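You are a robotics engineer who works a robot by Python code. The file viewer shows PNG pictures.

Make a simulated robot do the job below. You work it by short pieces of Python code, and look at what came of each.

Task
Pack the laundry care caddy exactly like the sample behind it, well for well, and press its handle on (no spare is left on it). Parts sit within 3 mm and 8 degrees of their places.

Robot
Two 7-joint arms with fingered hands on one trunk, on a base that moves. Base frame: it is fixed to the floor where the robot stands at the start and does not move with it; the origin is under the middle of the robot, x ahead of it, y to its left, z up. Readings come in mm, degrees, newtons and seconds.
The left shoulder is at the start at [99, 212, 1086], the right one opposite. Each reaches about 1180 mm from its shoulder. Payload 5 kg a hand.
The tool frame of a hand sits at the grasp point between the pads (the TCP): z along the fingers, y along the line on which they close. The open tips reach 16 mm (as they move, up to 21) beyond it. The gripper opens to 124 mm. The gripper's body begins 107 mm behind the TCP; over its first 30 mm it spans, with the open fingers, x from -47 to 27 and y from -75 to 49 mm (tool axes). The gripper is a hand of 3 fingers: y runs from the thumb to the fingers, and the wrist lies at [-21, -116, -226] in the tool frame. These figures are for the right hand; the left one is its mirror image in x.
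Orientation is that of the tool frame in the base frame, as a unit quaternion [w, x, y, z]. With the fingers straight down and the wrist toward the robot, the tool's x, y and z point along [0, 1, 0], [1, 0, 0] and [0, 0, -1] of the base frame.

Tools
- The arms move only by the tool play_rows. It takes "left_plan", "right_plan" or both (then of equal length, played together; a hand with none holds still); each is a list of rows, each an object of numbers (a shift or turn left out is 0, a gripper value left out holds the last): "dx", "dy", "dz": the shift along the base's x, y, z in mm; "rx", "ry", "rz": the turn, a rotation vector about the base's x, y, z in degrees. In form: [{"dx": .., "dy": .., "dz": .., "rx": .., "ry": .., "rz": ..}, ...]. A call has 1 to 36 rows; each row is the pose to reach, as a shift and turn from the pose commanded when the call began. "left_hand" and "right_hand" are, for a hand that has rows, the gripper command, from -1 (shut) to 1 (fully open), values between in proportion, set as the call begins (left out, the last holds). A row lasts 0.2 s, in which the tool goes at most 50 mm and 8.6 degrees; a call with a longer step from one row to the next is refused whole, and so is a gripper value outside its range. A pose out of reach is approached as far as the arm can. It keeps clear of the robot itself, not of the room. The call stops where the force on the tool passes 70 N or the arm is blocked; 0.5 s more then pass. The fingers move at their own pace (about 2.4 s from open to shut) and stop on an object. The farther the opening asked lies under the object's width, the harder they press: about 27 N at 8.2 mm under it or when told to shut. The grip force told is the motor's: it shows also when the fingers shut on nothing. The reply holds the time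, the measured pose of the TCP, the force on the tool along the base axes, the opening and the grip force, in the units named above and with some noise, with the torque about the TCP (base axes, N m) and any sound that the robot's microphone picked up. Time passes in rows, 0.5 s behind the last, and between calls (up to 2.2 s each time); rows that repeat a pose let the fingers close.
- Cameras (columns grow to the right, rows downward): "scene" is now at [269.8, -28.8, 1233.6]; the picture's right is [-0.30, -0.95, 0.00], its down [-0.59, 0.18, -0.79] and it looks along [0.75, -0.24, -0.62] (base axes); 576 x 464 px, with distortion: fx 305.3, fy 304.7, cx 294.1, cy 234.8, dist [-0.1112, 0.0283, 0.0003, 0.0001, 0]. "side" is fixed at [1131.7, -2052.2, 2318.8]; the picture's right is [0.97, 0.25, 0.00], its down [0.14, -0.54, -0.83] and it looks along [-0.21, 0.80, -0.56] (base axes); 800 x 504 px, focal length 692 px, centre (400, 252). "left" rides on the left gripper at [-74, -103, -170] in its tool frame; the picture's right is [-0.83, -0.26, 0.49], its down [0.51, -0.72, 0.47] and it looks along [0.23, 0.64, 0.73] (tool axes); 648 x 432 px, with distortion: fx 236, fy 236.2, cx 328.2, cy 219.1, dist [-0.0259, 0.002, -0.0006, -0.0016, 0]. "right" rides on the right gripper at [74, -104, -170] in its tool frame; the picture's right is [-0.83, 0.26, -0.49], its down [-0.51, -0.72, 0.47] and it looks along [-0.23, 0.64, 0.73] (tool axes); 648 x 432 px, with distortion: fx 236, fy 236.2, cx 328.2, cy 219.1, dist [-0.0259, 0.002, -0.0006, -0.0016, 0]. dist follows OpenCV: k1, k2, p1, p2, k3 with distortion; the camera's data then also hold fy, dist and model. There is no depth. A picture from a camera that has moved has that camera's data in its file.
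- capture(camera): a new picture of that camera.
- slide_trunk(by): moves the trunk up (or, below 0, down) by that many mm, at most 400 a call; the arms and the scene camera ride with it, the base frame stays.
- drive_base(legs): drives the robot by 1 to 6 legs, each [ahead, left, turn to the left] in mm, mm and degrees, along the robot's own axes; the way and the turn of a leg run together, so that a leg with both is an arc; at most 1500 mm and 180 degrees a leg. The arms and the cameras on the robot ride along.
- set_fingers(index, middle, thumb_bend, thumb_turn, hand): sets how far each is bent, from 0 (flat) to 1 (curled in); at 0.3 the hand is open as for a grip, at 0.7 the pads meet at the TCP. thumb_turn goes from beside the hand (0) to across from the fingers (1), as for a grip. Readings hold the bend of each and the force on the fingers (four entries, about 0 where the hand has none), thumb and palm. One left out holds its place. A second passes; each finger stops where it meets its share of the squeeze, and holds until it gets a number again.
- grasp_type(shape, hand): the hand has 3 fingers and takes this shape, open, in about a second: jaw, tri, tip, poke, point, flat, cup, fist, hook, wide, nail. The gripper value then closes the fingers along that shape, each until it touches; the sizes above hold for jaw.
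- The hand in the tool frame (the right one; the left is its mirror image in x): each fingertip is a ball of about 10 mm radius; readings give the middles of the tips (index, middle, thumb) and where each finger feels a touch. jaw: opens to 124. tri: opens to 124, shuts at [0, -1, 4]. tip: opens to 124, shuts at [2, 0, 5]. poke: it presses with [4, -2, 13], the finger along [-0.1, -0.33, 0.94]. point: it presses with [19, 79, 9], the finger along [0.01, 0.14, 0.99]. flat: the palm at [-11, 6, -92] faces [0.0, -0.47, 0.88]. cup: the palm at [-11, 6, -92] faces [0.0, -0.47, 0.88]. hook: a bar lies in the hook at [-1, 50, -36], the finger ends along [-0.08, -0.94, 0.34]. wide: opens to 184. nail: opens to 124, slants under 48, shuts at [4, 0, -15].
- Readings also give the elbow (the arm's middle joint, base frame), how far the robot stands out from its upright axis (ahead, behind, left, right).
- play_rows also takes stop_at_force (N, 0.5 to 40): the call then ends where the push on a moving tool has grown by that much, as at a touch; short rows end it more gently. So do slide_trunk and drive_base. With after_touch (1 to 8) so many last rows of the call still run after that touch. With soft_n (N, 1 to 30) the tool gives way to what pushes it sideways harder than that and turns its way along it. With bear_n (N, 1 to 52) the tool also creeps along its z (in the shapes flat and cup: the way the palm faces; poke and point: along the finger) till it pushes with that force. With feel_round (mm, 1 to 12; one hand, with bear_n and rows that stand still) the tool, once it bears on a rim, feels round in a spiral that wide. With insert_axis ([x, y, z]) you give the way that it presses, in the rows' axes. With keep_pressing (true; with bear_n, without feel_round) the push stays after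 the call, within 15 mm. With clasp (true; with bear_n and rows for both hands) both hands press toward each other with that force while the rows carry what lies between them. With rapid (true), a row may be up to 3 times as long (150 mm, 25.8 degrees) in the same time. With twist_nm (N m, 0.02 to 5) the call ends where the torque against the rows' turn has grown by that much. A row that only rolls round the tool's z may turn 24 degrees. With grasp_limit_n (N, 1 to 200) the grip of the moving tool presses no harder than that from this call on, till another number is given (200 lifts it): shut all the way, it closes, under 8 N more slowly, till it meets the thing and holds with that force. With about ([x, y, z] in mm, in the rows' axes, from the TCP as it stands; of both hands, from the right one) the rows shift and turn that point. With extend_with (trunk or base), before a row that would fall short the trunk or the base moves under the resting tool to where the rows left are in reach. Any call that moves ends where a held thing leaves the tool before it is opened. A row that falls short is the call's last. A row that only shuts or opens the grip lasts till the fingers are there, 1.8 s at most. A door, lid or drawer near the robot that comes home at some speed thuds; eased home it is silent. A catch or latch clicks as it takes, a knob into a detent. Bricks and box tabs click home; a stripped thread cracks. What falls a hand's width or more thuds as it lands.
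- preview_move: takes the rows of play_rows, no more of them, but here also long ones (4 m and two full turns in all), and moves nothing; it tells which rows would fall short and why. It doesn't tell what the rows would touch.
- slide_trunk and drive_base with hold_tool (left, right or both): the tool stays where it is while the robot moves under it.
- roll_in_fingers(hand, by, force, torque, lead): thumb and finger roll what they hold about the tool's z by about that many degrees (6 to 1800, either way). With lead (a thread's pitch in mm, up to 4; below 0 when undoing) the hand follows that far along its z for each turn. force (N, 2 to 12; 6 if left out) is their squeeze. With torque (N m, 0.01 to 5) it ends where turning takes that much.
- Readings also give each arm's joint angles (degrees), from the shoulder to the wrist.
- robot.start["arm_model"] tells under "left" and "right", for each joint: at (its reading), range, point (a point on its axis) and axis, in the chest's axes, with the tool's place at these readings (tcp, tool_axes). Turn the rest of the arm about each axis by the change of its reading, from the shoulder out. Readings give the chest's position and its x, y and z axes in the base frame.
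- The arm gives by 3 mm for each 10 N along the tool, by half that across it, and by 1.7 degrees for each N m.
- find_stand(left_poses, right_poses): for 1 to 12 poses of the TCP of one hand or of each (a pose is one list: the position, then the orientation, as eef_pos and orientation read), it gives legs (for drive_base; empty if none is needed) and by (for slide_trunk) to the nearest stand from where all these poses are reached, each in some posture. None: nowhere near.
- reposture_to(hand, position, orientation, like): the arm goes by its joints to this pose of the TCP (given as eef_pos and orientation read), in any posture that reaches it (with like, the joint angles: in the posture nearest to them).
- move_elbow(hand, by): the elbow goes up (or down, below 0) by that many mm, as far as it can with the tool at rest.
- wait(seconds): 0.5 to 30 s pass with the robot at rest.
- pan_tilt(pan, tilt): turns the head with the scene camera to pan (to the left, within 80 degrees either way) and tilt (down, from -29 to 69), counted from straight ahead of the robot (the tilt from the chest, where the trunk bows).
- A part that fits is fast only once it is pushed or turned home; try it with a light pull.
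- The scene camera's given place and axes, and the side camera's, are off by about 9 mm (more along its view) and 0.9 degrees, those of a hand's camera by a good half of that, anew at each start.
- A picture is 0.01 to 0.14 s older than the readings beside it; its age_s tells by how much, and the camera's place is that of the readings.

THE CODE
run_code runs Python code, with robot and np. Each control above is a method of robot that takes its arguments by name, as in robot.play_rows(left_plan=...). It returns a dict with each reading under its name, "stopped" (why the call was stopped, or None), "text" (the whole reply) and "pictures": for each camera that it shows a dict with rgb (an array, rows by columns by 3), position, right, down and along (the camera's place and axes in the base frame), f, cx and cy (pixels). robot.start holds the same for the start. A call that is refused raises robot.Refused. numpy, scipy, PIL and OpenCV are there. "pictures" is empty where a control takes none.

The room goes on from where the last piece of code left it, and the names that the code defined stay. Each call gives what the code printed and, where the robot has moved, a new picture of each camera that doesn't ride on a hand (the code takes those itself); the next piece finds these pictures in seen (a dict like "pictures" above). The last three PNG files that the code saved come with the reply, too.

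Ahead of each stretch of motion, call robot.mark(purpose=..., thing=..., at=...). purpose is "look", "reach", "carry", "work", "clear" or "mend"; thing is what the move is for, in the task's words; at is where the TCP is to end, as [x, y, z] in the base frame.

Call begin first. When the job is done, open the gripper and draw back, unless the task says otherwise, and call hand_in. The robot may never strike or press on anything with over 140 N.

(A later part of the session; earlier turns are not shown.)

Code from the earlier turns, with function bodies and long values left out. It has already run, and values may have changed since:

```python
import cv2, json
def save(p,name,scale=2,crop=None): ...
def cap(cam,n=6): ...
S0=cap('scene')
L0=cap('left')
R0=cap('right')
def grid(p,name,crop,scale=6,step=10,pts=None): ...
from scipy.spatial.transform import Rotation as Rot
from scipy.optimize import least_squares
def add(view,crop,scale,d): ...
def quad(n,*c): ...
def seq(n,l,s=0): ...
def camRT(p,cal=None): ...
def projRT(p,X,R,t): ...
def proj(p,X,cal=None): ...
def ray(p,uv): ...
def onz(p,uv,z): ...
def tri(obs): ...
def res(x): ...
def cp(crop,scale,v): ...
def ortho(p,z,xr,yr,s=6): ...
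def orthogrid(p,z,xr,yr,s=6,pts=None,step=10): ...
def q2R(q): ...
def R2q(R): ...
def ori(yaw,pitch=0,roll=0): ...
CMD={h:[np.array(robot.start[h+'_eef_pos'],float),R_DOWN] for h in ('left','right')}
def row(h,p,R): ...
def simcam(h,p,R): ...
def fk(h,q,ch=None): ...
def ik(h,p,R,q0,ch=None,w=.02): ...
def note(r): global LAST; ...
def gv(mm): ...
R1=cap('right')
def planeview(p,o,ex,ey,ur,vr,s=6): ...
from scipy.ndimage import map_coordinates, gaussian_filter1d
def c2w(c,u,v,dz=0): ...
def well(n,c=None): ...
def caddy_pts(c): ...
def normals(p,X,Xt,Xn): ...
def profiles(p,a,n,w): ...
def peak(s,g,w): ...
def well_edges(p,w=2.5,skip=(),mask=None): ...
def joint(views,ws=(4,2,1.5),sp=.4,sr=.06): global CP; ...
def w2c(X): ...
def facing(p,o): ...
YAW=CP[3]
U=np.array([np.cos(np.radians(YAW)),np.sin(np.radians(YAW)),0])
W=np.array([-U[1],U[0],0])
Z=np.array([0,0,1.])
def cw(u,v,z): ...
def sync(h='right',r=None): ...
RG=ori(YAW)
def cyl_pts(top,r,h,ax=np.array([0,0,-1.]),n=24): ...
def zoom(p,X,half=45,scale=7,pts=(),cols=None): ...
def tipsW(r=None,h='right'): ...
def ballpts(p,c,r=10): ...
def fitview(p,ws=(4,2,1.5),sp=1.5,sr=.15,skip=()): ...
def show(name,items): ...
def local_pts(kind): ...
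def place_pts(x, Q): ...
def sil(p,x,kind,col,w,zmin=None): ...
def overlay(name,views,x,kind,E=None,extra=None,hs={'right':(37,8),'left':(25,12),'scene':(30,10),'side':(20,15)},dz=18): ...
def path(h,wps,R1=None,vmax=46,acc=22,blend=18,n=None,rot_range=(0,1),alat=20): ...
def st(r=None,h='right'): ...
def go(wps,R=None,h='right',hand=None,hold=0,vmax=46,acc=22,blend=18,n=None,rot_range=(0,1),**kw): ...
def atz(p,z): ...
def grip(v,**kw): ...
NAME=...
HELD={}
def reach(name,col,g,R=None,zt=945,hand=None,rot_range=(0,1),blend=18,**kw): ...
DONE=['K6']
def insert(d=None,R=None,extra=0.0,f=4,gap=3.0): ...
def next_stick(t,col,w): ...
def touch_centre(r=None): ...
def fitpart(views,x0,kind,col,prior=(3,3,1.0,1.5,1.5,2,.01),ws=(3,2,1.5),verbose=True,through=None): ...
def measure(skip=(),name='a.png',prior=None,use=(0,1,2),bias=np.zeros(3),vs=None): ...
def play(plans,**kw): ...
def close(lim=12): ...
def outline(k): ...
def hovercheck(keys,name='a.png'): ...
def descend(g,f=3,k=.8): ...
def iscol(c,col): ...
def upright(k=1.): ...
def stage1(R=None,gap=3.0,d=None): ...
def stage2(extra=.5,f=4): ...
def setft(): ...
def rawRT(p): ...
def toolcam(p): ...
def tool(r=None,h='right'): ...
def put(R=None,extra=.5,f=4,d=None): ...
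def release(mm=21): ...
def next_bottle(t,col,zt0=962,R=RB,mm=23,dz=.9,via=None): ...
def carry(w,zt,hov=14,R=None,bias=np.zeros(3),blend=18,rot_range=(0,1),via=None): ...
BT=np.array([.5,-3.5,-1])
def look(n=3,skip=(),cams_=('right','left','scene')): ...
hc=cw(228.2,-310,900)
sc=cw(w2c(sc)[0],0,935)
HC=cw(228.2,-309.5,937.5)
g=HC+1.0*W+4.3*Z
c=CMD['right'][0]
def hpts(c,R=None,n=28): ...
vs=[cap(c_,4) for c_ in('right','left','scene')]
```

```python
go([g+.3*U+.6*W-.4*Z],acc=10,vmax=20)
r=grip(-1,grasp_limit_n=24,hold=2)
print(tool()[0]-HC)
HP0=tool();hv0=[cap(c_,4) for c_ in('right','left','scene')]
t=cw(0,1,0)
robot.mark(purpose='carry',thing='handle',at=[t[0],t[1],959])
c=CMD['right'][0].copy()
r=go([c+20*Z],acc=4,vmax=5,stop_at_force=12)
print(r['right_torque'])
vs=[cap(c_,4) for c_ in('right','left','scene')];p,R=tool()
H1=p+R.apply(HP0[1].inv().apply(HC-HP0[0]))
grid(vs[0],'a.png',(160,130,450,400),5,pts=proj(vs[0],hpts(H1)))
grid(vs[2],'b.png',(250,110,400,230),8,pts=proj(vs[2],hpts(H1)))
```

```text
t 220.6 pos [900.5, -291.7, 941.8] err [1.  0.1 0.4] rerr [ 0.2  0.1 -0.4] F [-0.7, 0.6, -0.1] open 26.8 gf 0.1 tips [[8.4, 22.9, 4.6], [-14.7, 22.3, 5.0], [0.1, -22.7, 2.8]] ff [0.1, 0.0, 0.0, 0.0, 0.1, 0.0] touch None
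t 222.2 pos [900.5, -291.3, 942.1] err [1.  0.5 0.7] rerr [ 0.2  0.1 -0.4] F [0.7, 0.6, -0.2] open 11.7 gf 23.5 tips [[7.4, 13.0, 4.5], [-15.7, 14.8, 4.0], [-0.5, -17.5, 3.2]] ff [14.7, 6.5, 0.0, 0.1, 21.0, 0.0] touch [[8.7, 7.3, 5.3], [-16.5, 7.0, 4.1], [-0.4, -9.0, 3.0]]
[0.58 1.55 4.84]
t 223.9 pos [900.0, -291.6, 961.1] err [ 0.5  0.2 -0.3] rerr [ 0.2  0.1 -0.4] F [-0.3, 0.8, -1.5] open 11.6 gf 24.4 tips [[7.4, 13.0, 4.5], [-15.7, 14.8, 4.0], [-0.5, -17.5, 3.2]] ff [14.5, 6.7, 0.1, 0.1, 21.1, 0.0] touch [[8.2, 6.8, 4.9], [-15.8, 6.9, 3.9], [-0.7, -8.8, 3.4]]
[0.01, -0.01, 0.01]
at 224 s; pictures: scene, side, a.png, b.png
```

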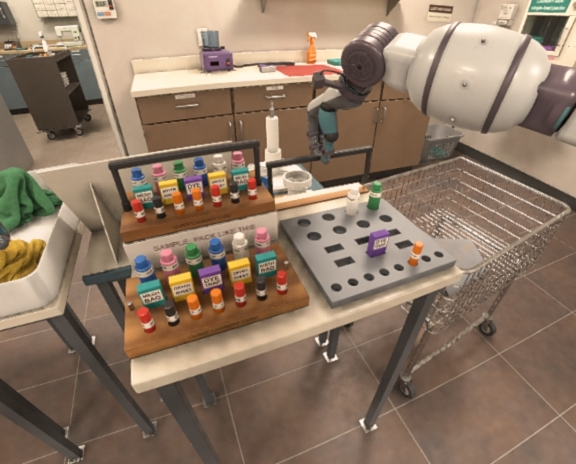

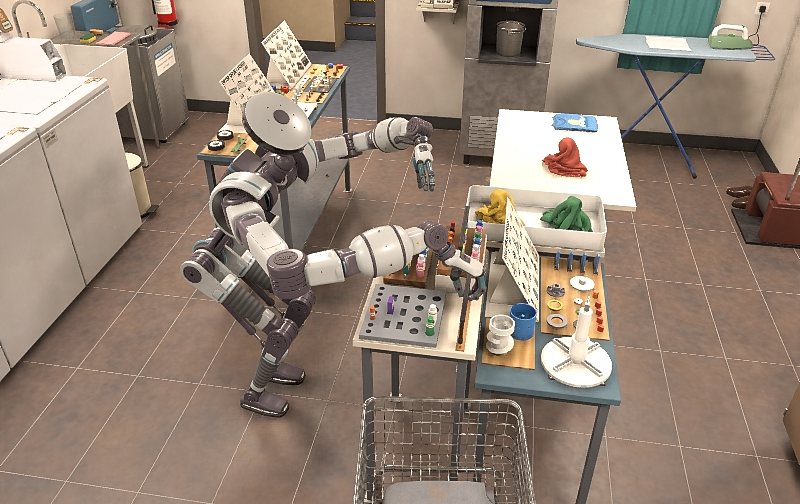

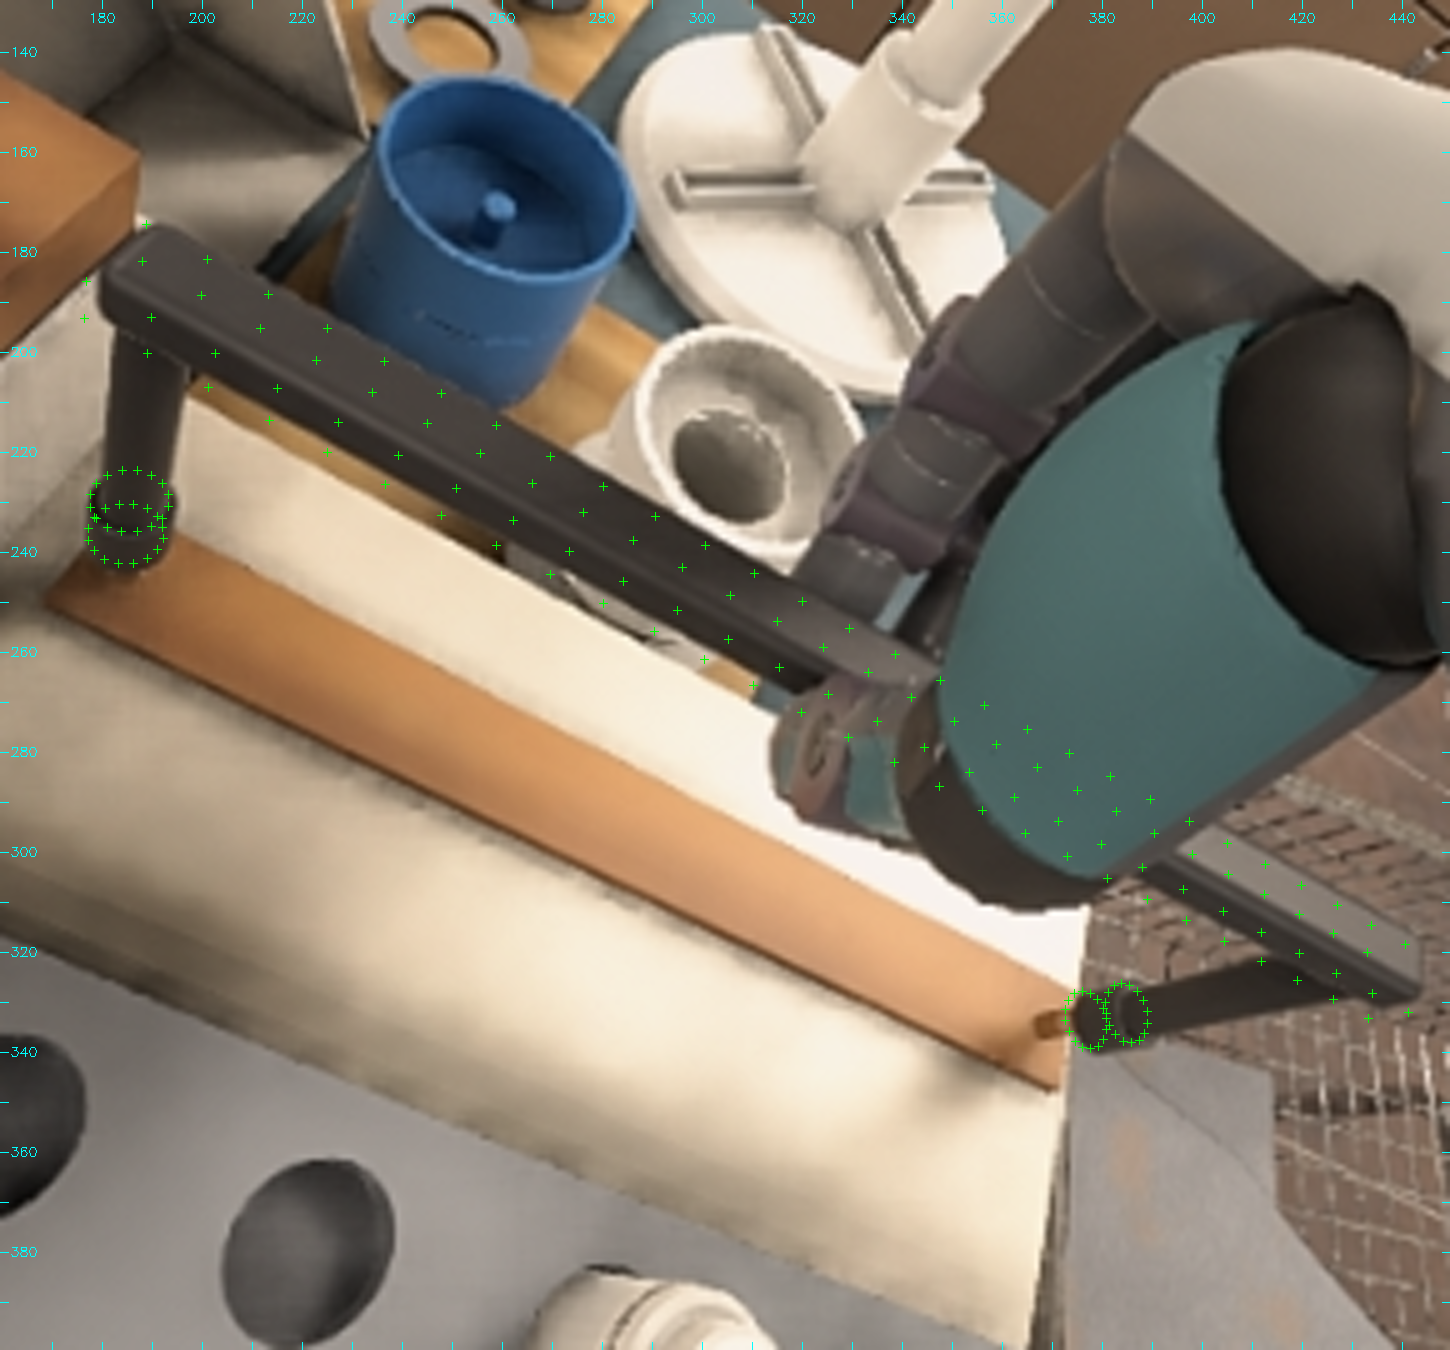

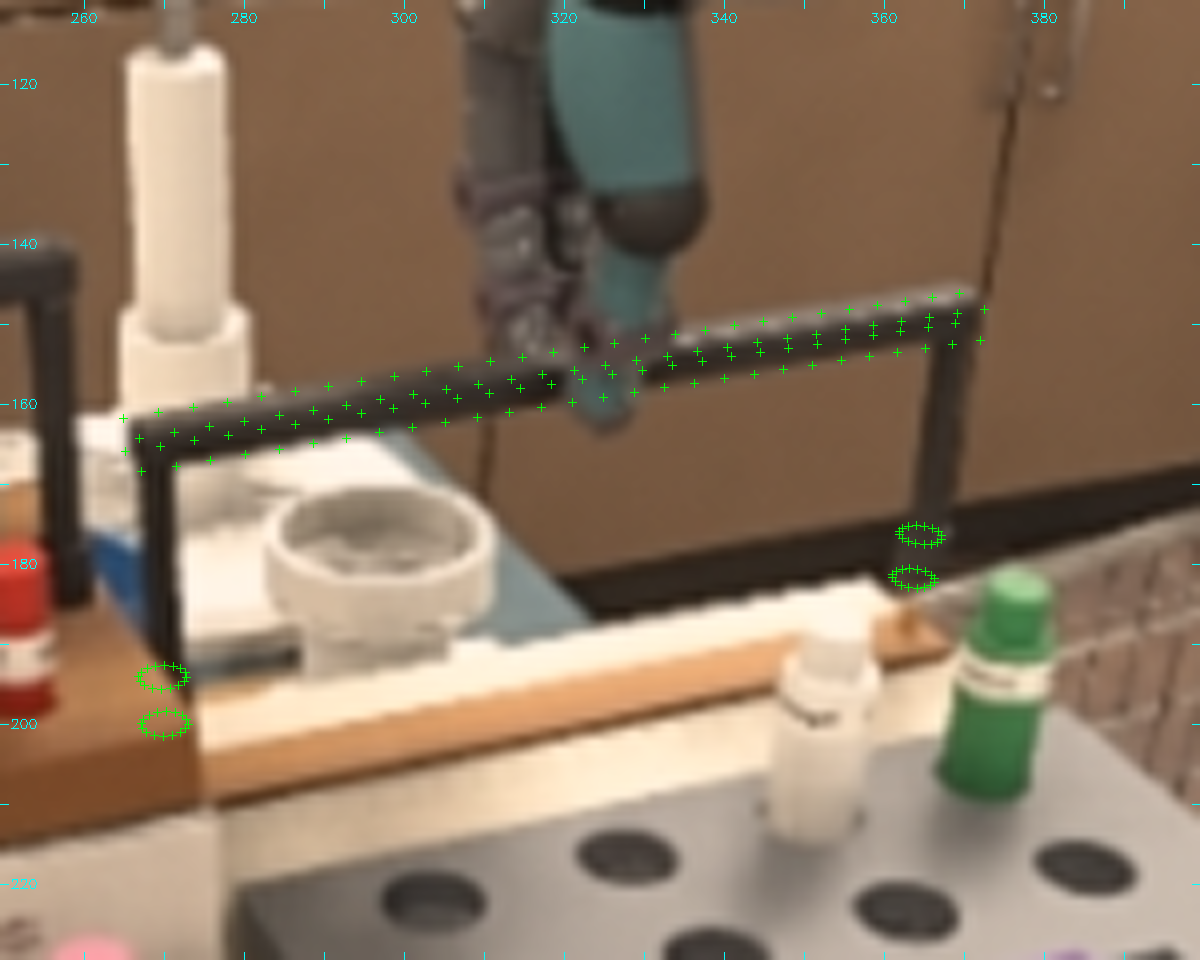

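```python
hoff=p-H1;print(hoff)
t=cw(0,0,892+91)+hoff+.8*U;c=CMD['right'][0].copy()
go([atz(c,1036),cw(45,-308,1036),atz(t,1036),t],blend=[16,50,16],vmax=42,acc=16)
vs=[cap(c_,5) for c_ in('right','left','scene')];p,R=tool()
for q in vs:q['adj']=np.zeros(6)
H1=p+R.apply(HP0[1].inv().apply(HC-HP0[0]));print(w2c(H1))
PIN=[cw(0,131,863.8),cw(0,-131,863.8)]
def pinpts(i): return cyl_pts(PIN[i]+14*Z,4,14,n=12)
def feetview(vs,H,R=None,name=('a.png','b.png'),hs=((30,10),(20,15),(20,15))):
    for i in(0,1):
        show(name[i],[zoom(q,PIN[i]+22*Z,h,s,[hpts(H,R),pinpts(i)]) for q,(h,s) in zip(vs,hs)])
feetview(vs,H1)
save(vs[0],'r.png',2)
```

```text
[0.58 1.55 4.84]
t 228.4 pos [647.0, -2.7, 987.8] err [ 1.3  1.3 -0. ] rerr [ 0.1 -0.1 -0. ] F [0.1, 0.4, -0.9] open 11.7 gf 23.8 tips [[7.4, 13.0, 4.5], [-15.7, 14.8, 4.0], [-0.6, -17.6, 3.5]] ff [14.0, 6.8, 0.0, 0.0, 20.9, 0.0] touch [[8.3, 6.9, 5.2], [-16.7, 7.1, 4.3], [0.0, -8.6, 2.2]]
[  1.72   0.   983.01]
at 228 s; pictures: scene, side, a.png, b.png, r.png
```

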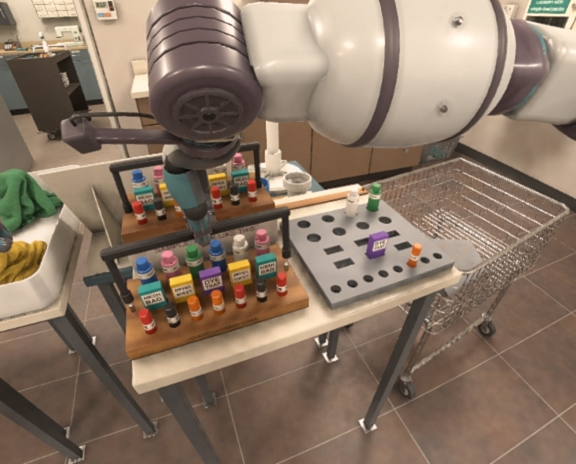

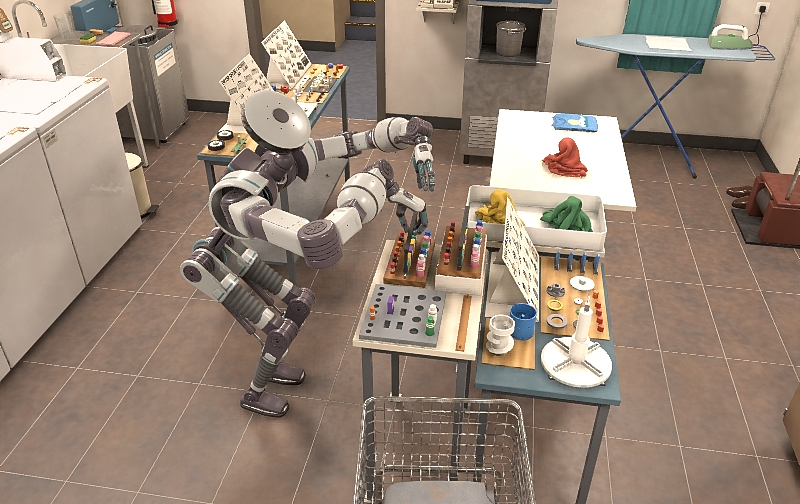

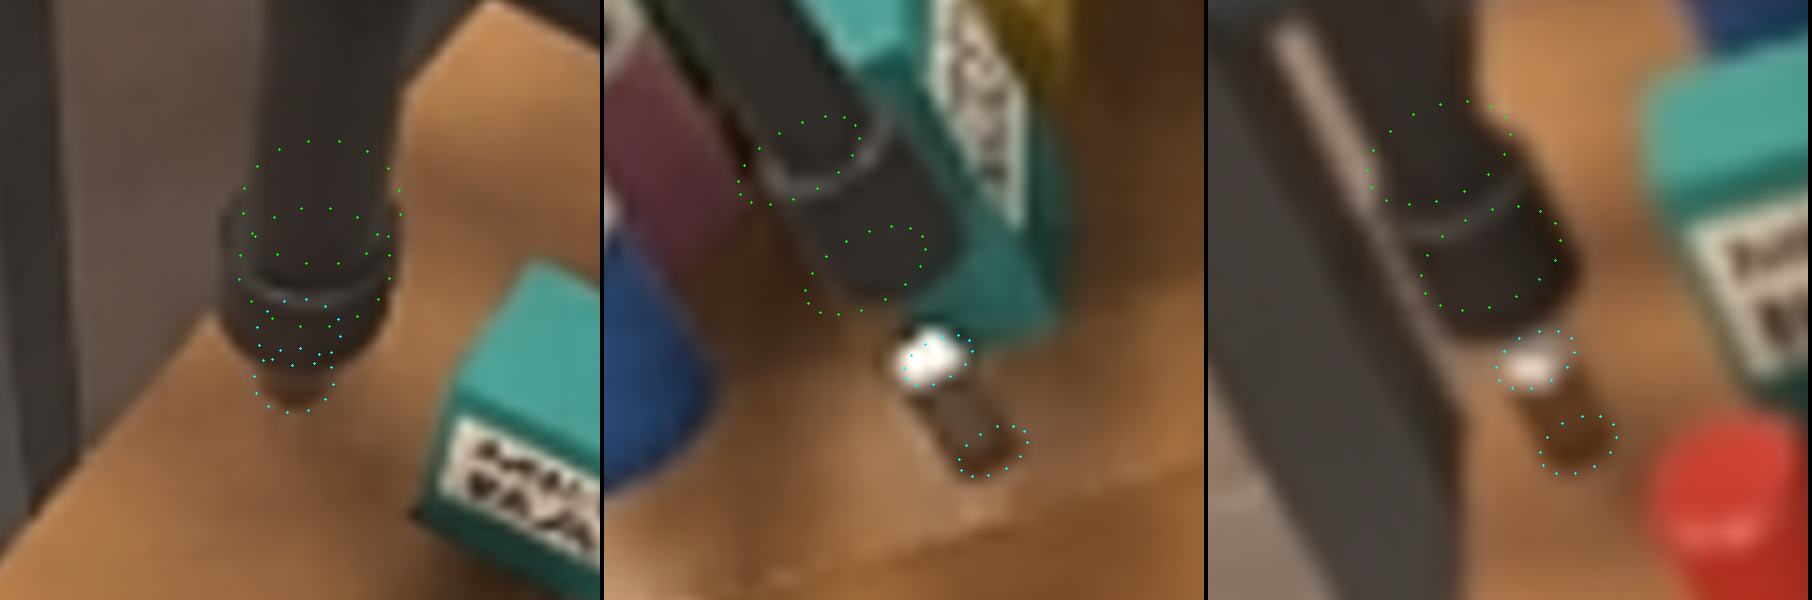

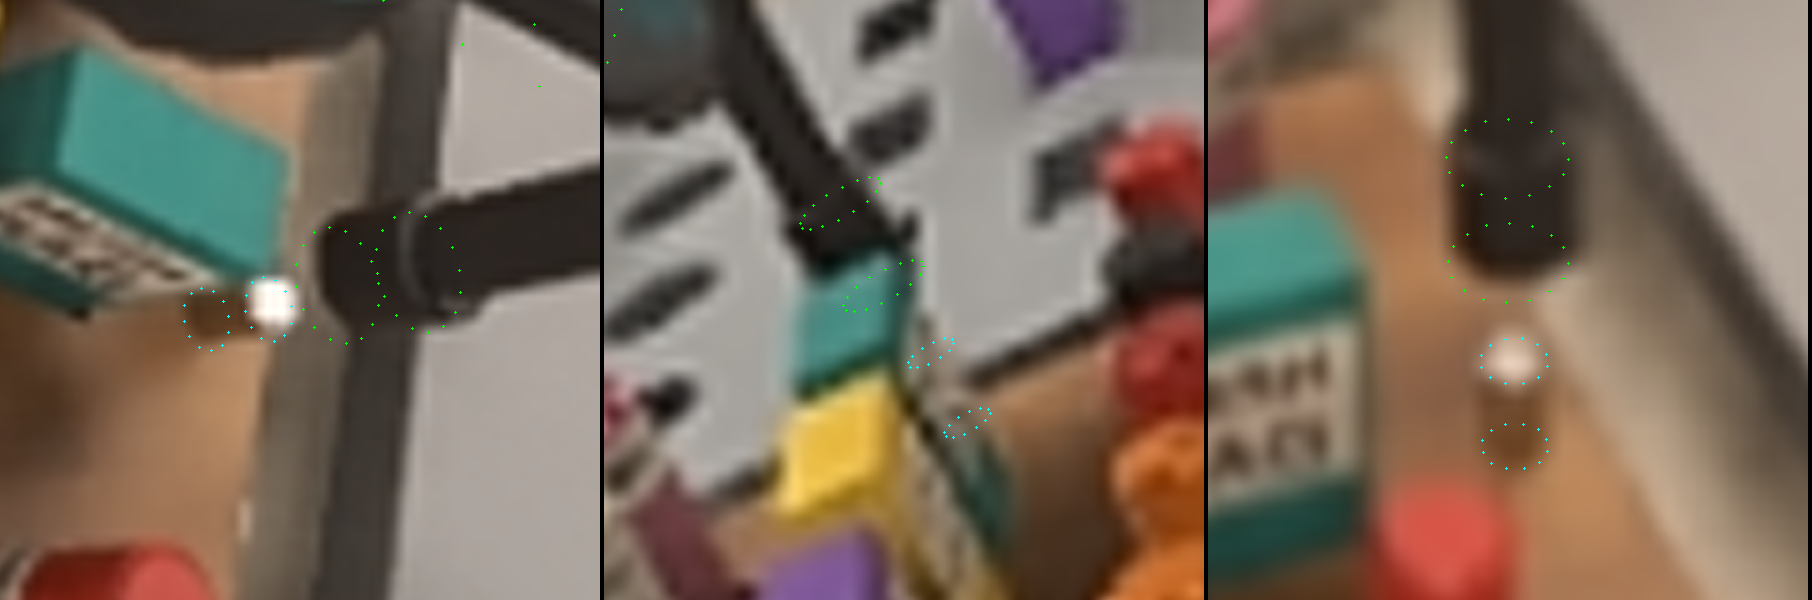

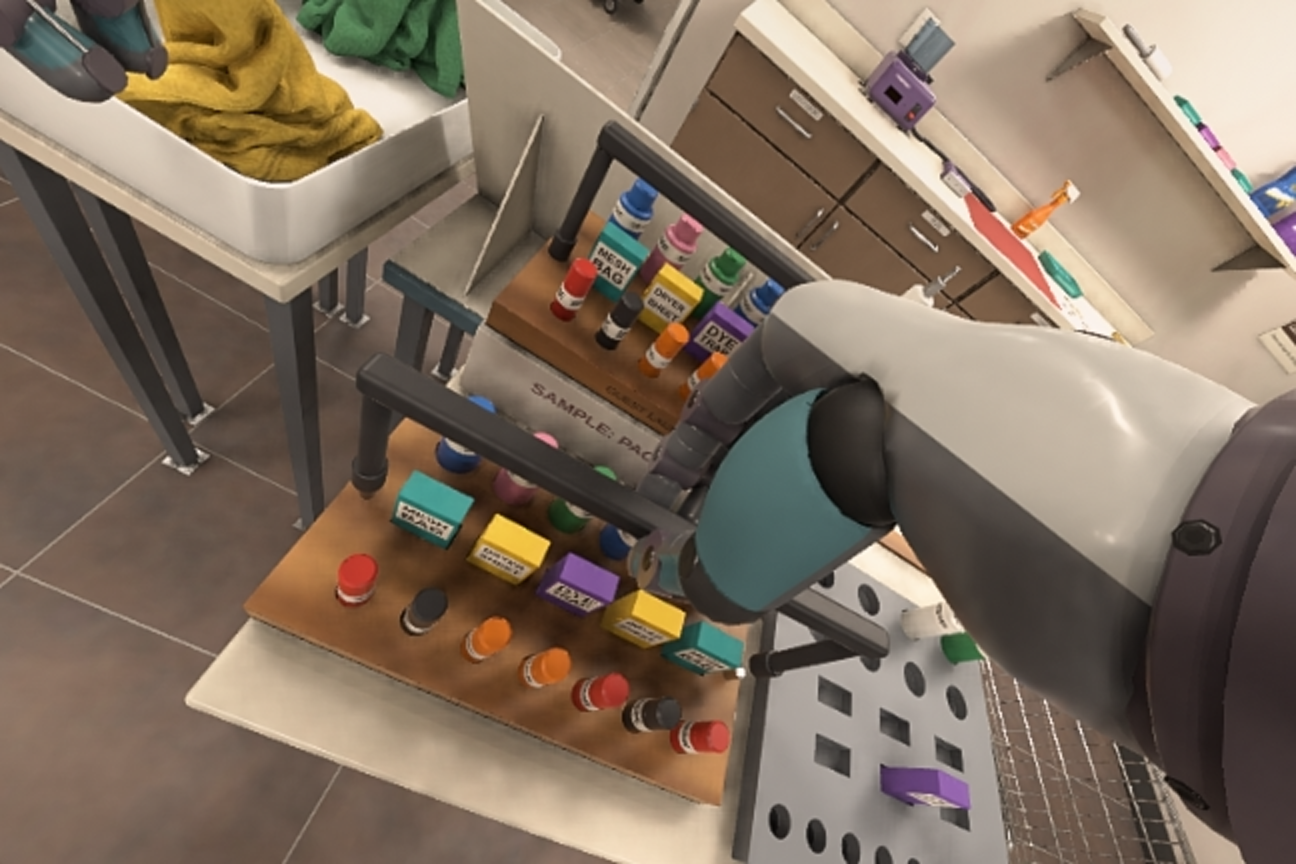

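```python
def hcomps(dim):
    rs,rl,hw,hh,half,sh=dim;th=np.linspace(0,2*np.pi,40,endpoint=False);C=[]
    ring=lambda r,v,z:np.c_[r*np.cos(th),v+r*np.sin(th),z+0*th]
    for v in(half,-half):
        C.append(np.vstack([ring(rs,v,-91),ring(rs,v,-91+sh)]));C.append(np.vstack([ring(rl,v,-91+sh),ring(rl,v,-5)]))
    ch=1.8;sec=[(hw,hh-ch),(hw-ch,hh),(-hw+ch,hh),(-hw,hh-ch),(-hw,-hh+ch),(-hw+ch,-hh),(hw-ch,-hh),(hw,-hh+ch)]
    C.append(np.array([[a,v,b] for v in(half+5,-half-5) for a,b in sec]));return C
def hR(x): return Rot.from_euler('z',YAW,degrees=True)*Rot.from_rotvec(np.radians(x[3:6]))
def hplace(x,Q): return x[:3]+hR(x).apply(Q)
def hedges(p,x,w):
    C=hcomps(x[6:12]);UV=[proj(p,hplace(x,c)) for c in C];HL=[cv2.convexHull(u.astype(np.float32)) for u in UV];I=[];N=[];A=[];o=0
    for ci,(c,uv) in enumerate(zip(C,UV)):
        h=cv2.convexHull(uv.astype(np.float32),returnPoints=False).ravel();cen=uv.mean(0)
        for i,j in zip(h,np.roll(h,-1)):
            l=np.linalg.norm(uv[j]-uv[i]);m=max(1,int(l/(5 if ci==4 else 1.3)))
            if ci==4 and l<25: continue
            for t in(np.arange(m)+.5)/m:
                q=c[i]*(1-t)+c[j]*t;a,b=proj(p,hplace(x,np.array([q,q+(c[j]-c[i])*.01])));e=b-a;n=np.array([e[1],-e[0]])/np.linalg.norm(e)
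                if n@((uv[i]+uv[j])/2-cen)<0:n=-n
                if any(cv2.pointPolygonTest(HL[k],(float(a[0]),float(a[1])),True)>-(2.5 if k==4 else 0 if ci in(0,2) else 1.5) for k in range(5) if k!=ci): continue
                I.append((o+i,o+j,t));N.append(n);A.append(a)
        o+=len(c)
    I=np.array(I);N=np.array(N);A=np.array(A);s,pr,ok=profiles(p,A,N,w+1)
    g=np.linalg.norm(gaussian_filter1d(pr,4,axis=1,order=1),axis=2)*8;sh=12
    mx=pr.max(2);dark=(mx<85)&((mx-pr.min(2))<22)
    d,m,inn=peak(s,g*np.roll(dark,sh,1),w);k=np.searchsorted(s,d);ar=np.arange(len(k))
    ci=pr[ar,np.clip(k-sh,0,len(s)-1)];co=pr[ar,np.clip(k+sh,0,len(s)-1)]
    t=((pr-ci[:,None])*(co-ci)[:,None]).sum(2)/(((co-ci)**2).sum(1)[:,None]+1e-6)
    d2=d-sh/8+((1-np.clip(t,0,1))*(np.abs(s[None]-d[:,None])<=sh/8)).sum(1)/8-1/16
    ok&=inn&(np.linalg.norm(co-ci,axis=1)>30)&(ci.max(1)<85)&((ci.max(1)-ci.min(1))<22)
    return I[ok],(A+d2[:,None]*N)[ok],N[ok]
HD=np.array([7.2,5.6,7,5.5,131,16.])
def hfit(vs,x0,ws=(4,3,2,1.5),pri=(3,3,2,2,3,2,.4,.4,.7,.7,.4,1)):
    x0=np.array(x0,float);x=x0.copy()
    for w in ws:
        E=[hedges(p,x,w) for p in vs]
        def f(y):
            Q=np.vstack(hcomps(y[6:12]));o=[]
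            for p,(I,pt,n) in zip(vs,E):
                if len(I)==0: continue
                S=Q[I[:,0].astype(int)]*(1-I[:,2:])+Q[I[:,1].astype(int)]*I[:,2:];o.append(((proj(p,hplace(y,S))-pt)*n).sum(1)/.35)
            o=np.concatenate(o);return np.r_[np.sign(o)*np.sqrt(2.25*np.log1p(o*o/2.25)),(y-x0)/np.array(pri)*2]
        s=least_squares(f,x);x=s.x
    print('fit',x,[len(e[0]) for e in E],np.sqrt(np.mean(s.fun**2)).round(2))
    for v in(x[10],-x[10]): print(' foot',w2c(hplace(x,np.array([0,v,-91.]))))
    return x,E
def hshow(vs,x,E,hs=((30,10),(20,15),(20,15)),dz=22):
    Q=np.vstack(hcomps(x[6:12])[0:3:2])[::2]
    for i in(0,1):
        ims=[]
        for q,(h,s),e in zip(vs,hs,E):
            im=zoom(q,PIN[i]+dz*Z,h,s,[hplace(x,Q),pinpts(i)]);c=np.round(proj(q,PIN[i]+dz*Z)).astype(int)-h
            for a in e[1]: cv2.circle(im,tuple(np.round((a-c+.5)*s-.5).astype(int).tolist()),1,(255,0,255),-1)
            ims.append(im)
        show('ab'[i]+'.png',ims)
hx,E=hfit(vs,np.r_[H1,0,0.5,1.3,HD]);hshow(vs,hx,E)
```

```text
fit [648.19  -5.93 983.57  -0.64   2.     1.27   7.64   5.66   7.4    6.36 131.27  16.32] [197, 104, 185] 0.79
 foot [ -2.31 129.54 891.22]
 foot [   3.55 -132.92  894.04]
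at 228 s; pictures: a.png, b.png
```

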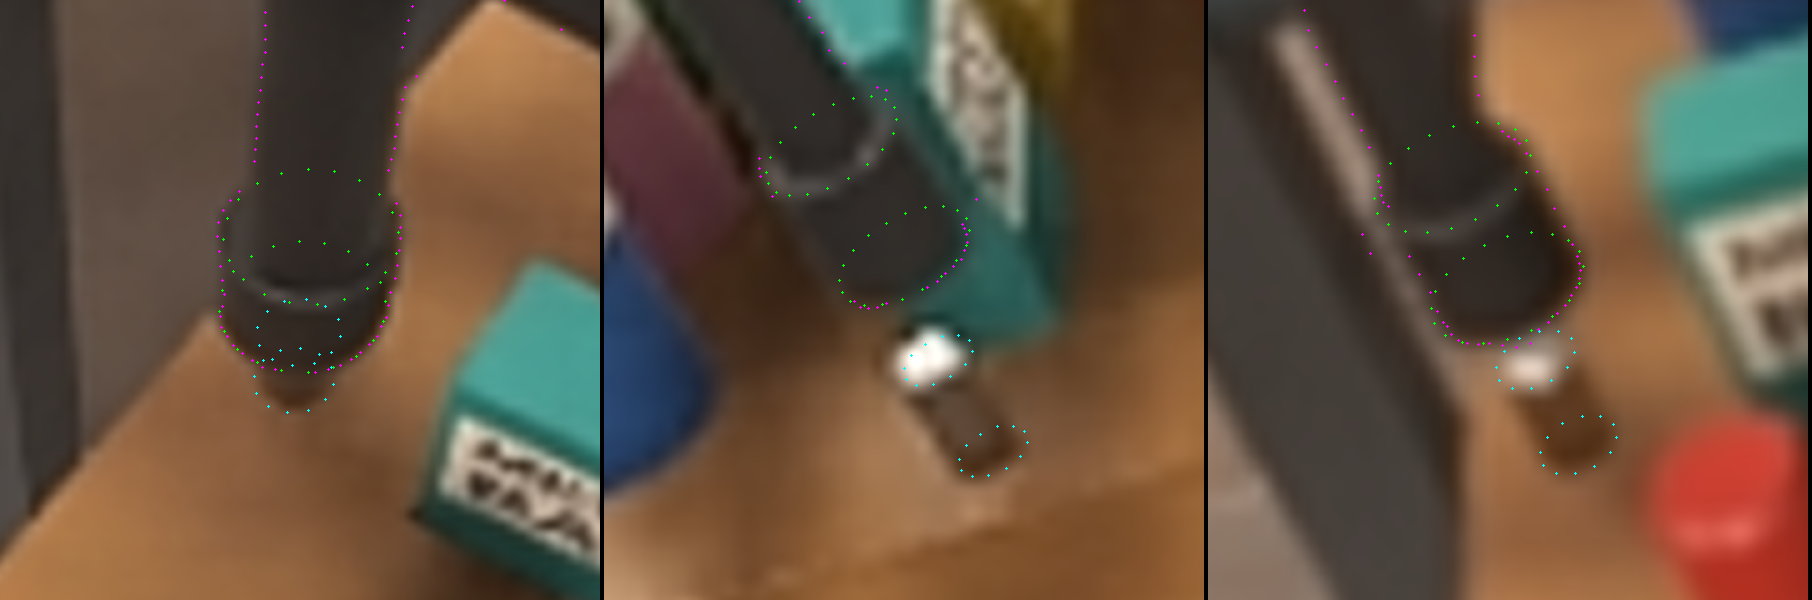

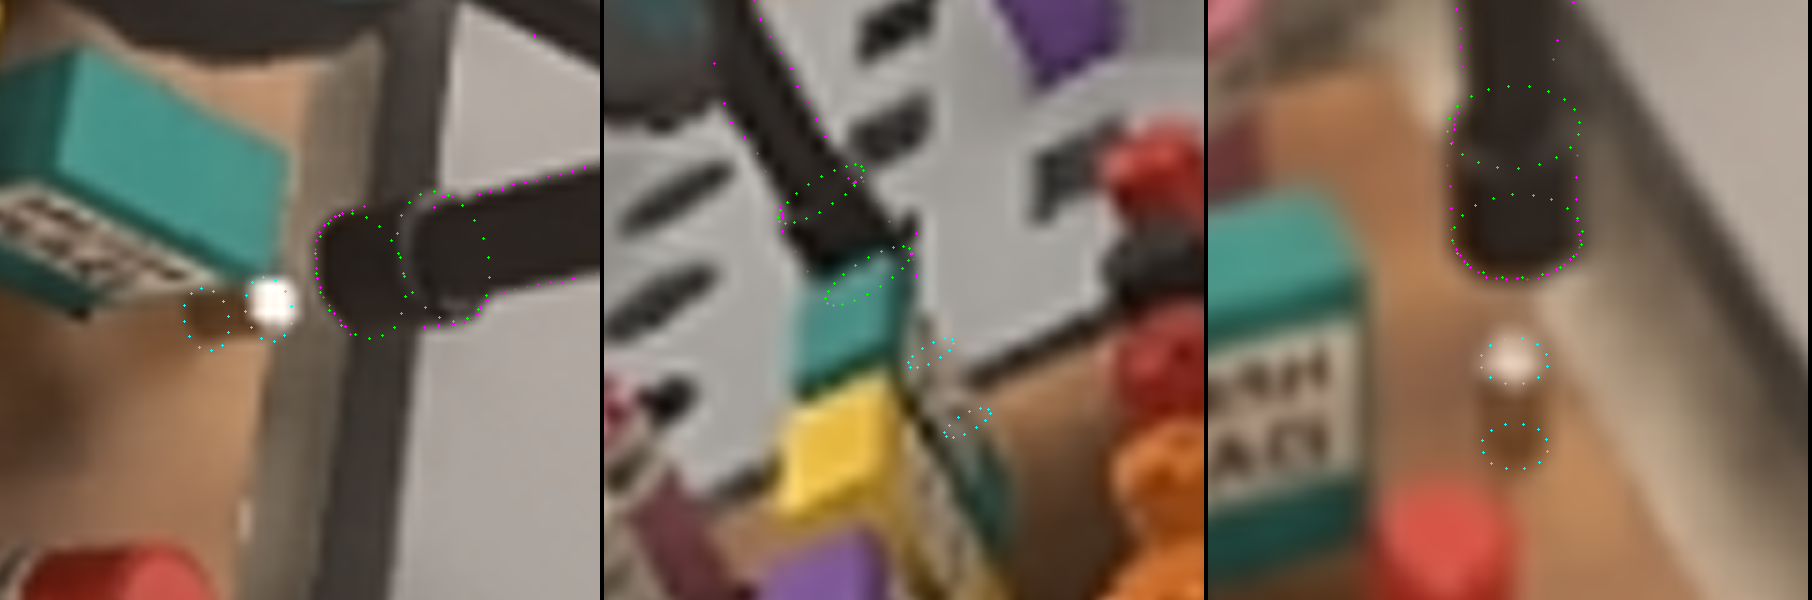

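```python
def halign(x,zfoot,u0=.4,v0=.2):
    p0=tool()[0];dR=Rot.from_euler('z',YAW,degrees=True)*hR(x).inv()
    cen=cw(u0,v0,zfoot+91);pn=cen+dR.apply(p0-x[:3])
    return CMD['right'][0]+pn-p0,dR*CMD['right'][1]
pn,Rn=halign(hx,883)
go([pn],Rn,acc=6)
vs=[cap(c_,5) for c_ in('right','left','scene')]
HD=hx[6:].copy()
hx,E=hfit(vs,np.r_[cw(.4,.2,974),0,0,0,HD],ws=(2.5,2,1.5),pri=(2,2,2,1,2,1,.1,.1,.1,.1,.1,.2));hshow(vs,hx,E,dz=18)
```

```text
t 229.4 pos [641.0, -2.8, 978.6] err [-1.2  0.7  0.4] rerr [-0.2  0.  -0.1] F [-0.1, 0.1, -1.2] open 11.7 gf 23.8 tips [[7.4, 13.0, 4.5], [-15.7, 14.8, 4.0], [-0.6, -17.6, 3.5]] ff [13.9, 6.9, 0.0, 0.0, 20.9, 0.1] touch [[8.1, 6.6, 5.2], [-16.7, 7.0, 4.5], [0.6, -9.2, 3.5]]
fit [643.72  -5.46 973.98  -0.38  -0.27  -0.14   7.6    5.67   7.4    6.35 131.31  16.29] [193, 118, 192] 0.82
 foot [  0.13 130.93 882.12]
 foot [  -0.53 -131.68  883.85]
at 229 s; pictures: scene, side, a.png, b.png
```

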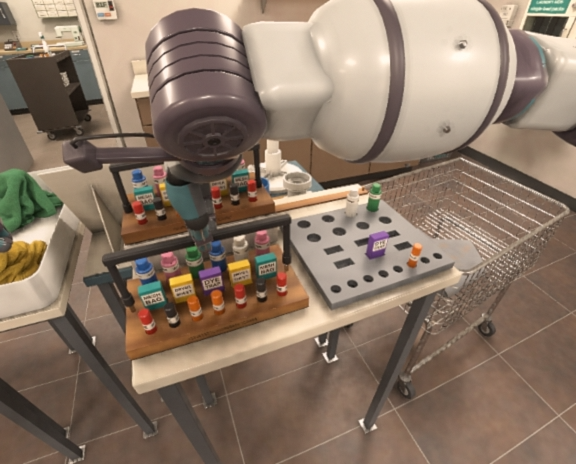

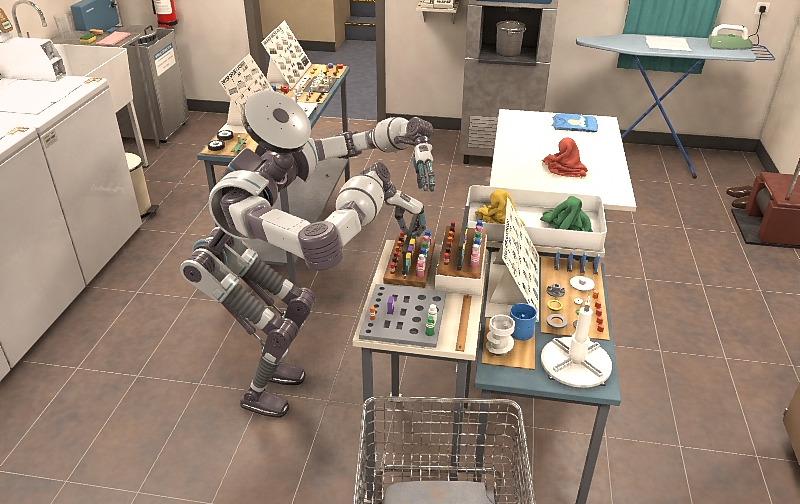

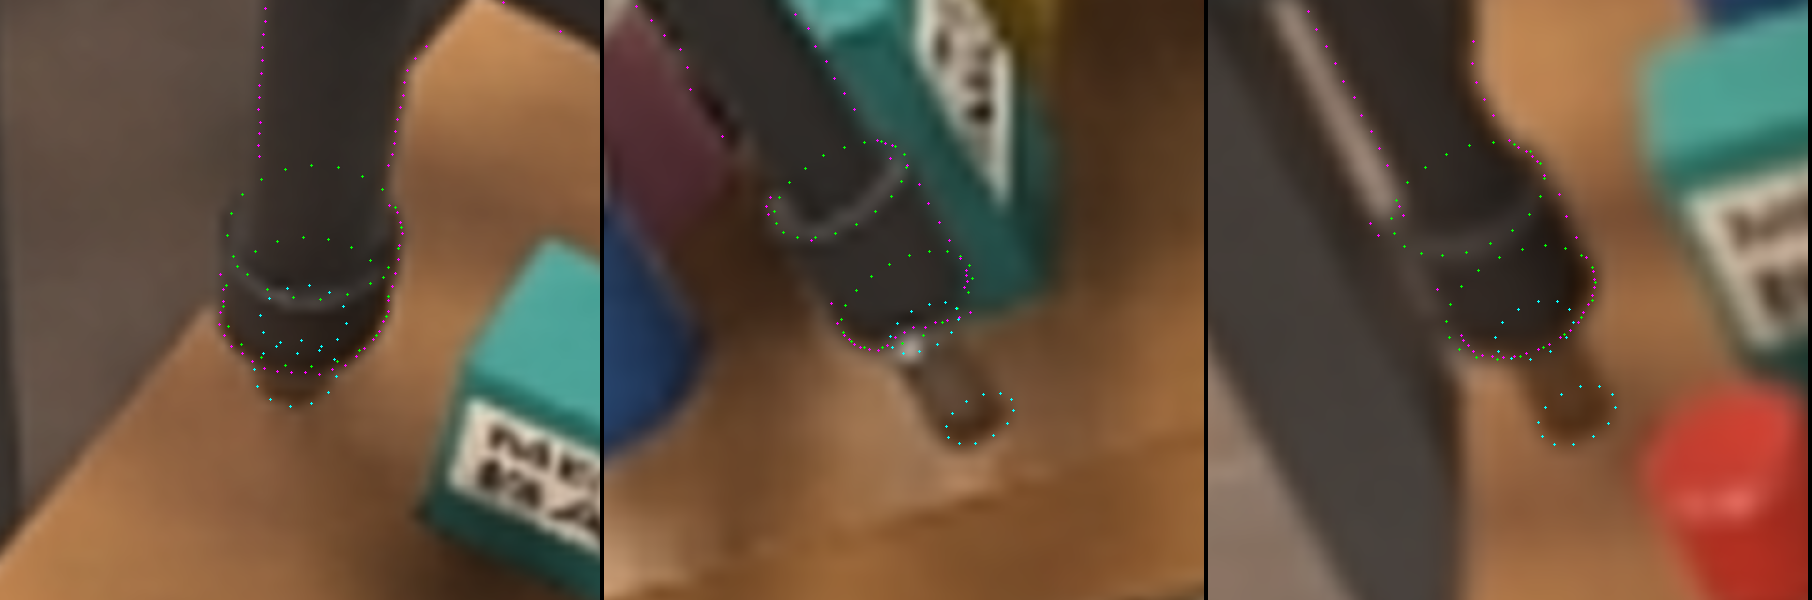

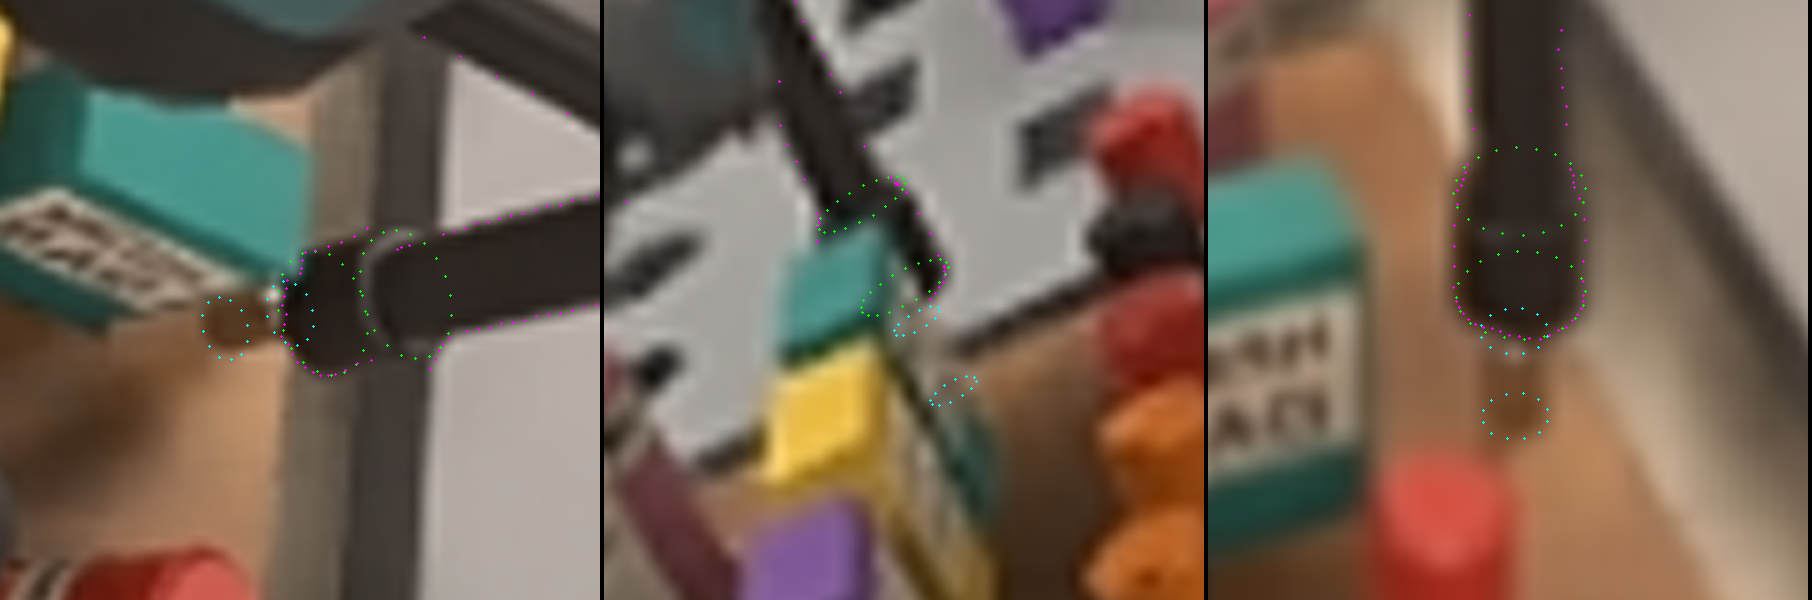

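```python
pn,Rn=halign(hx,881);hz0=tool()[0][2]-(hx[2]-91)
pl=[(pn,Rn)]+[(pn-Z*s,Rn) for s in(2,4.5,7,10,13,16,18)]
r=play({'right':pl},stop_at_force=8);st(r);print(r['right_torque'])
p,R=tool()
if r['stopped']:CMD['right'][0][2]=p[2]-max(0,r['right_force'][2])*.3
print('foot z about',p[2]-hz0)
vs=[cap(c_,5) for c_ in('right','left','scene')]
hx,E=hfit(vs,np.r_[cw(.4,.2,p[2]-hz0+91),0,0,0,HD],ws=(3,2,1.5),pri=(2,2,2,1,2,1,.1,.1,.1,.1,.1,.2));hshow(vs,hx,E,dz=14)
```

```text
t 231.2 pos [644.3, -3.7, 958.8] err [ 1.1 -0.2  0.5] rerr [ 0.1 -0.1 -0.2] F [-0.4, -0.3, 1.0] open 11.7 gf 23.6 tips [[7.4, 13.0, 4.5], [-15.7, 14.8, 4.0], [-0.6, -17.6, 3.5]] ff [14.3, 7.1, 0.0, 0.0, 21.1, 0.0] touch [[7.7, 7.4, 5.5], [-16.4, 6.2, 4.9], [-0.4, -9.2, 3.5]]
[0.01, 0.0, 0.0]
foot z about 863.509645982898
fit [647.01  -5.85 954.3    0.24   0.42   0.1    7.55   5.66   7.44   6.4  131.35  16.27] [175, 108, 189] 0.96
 foot [  1.73 131.26 863.85]
 foot [   2.17 -131.43  862.76]
at 231 s; pictures: scene, side, a.png, b.png
```

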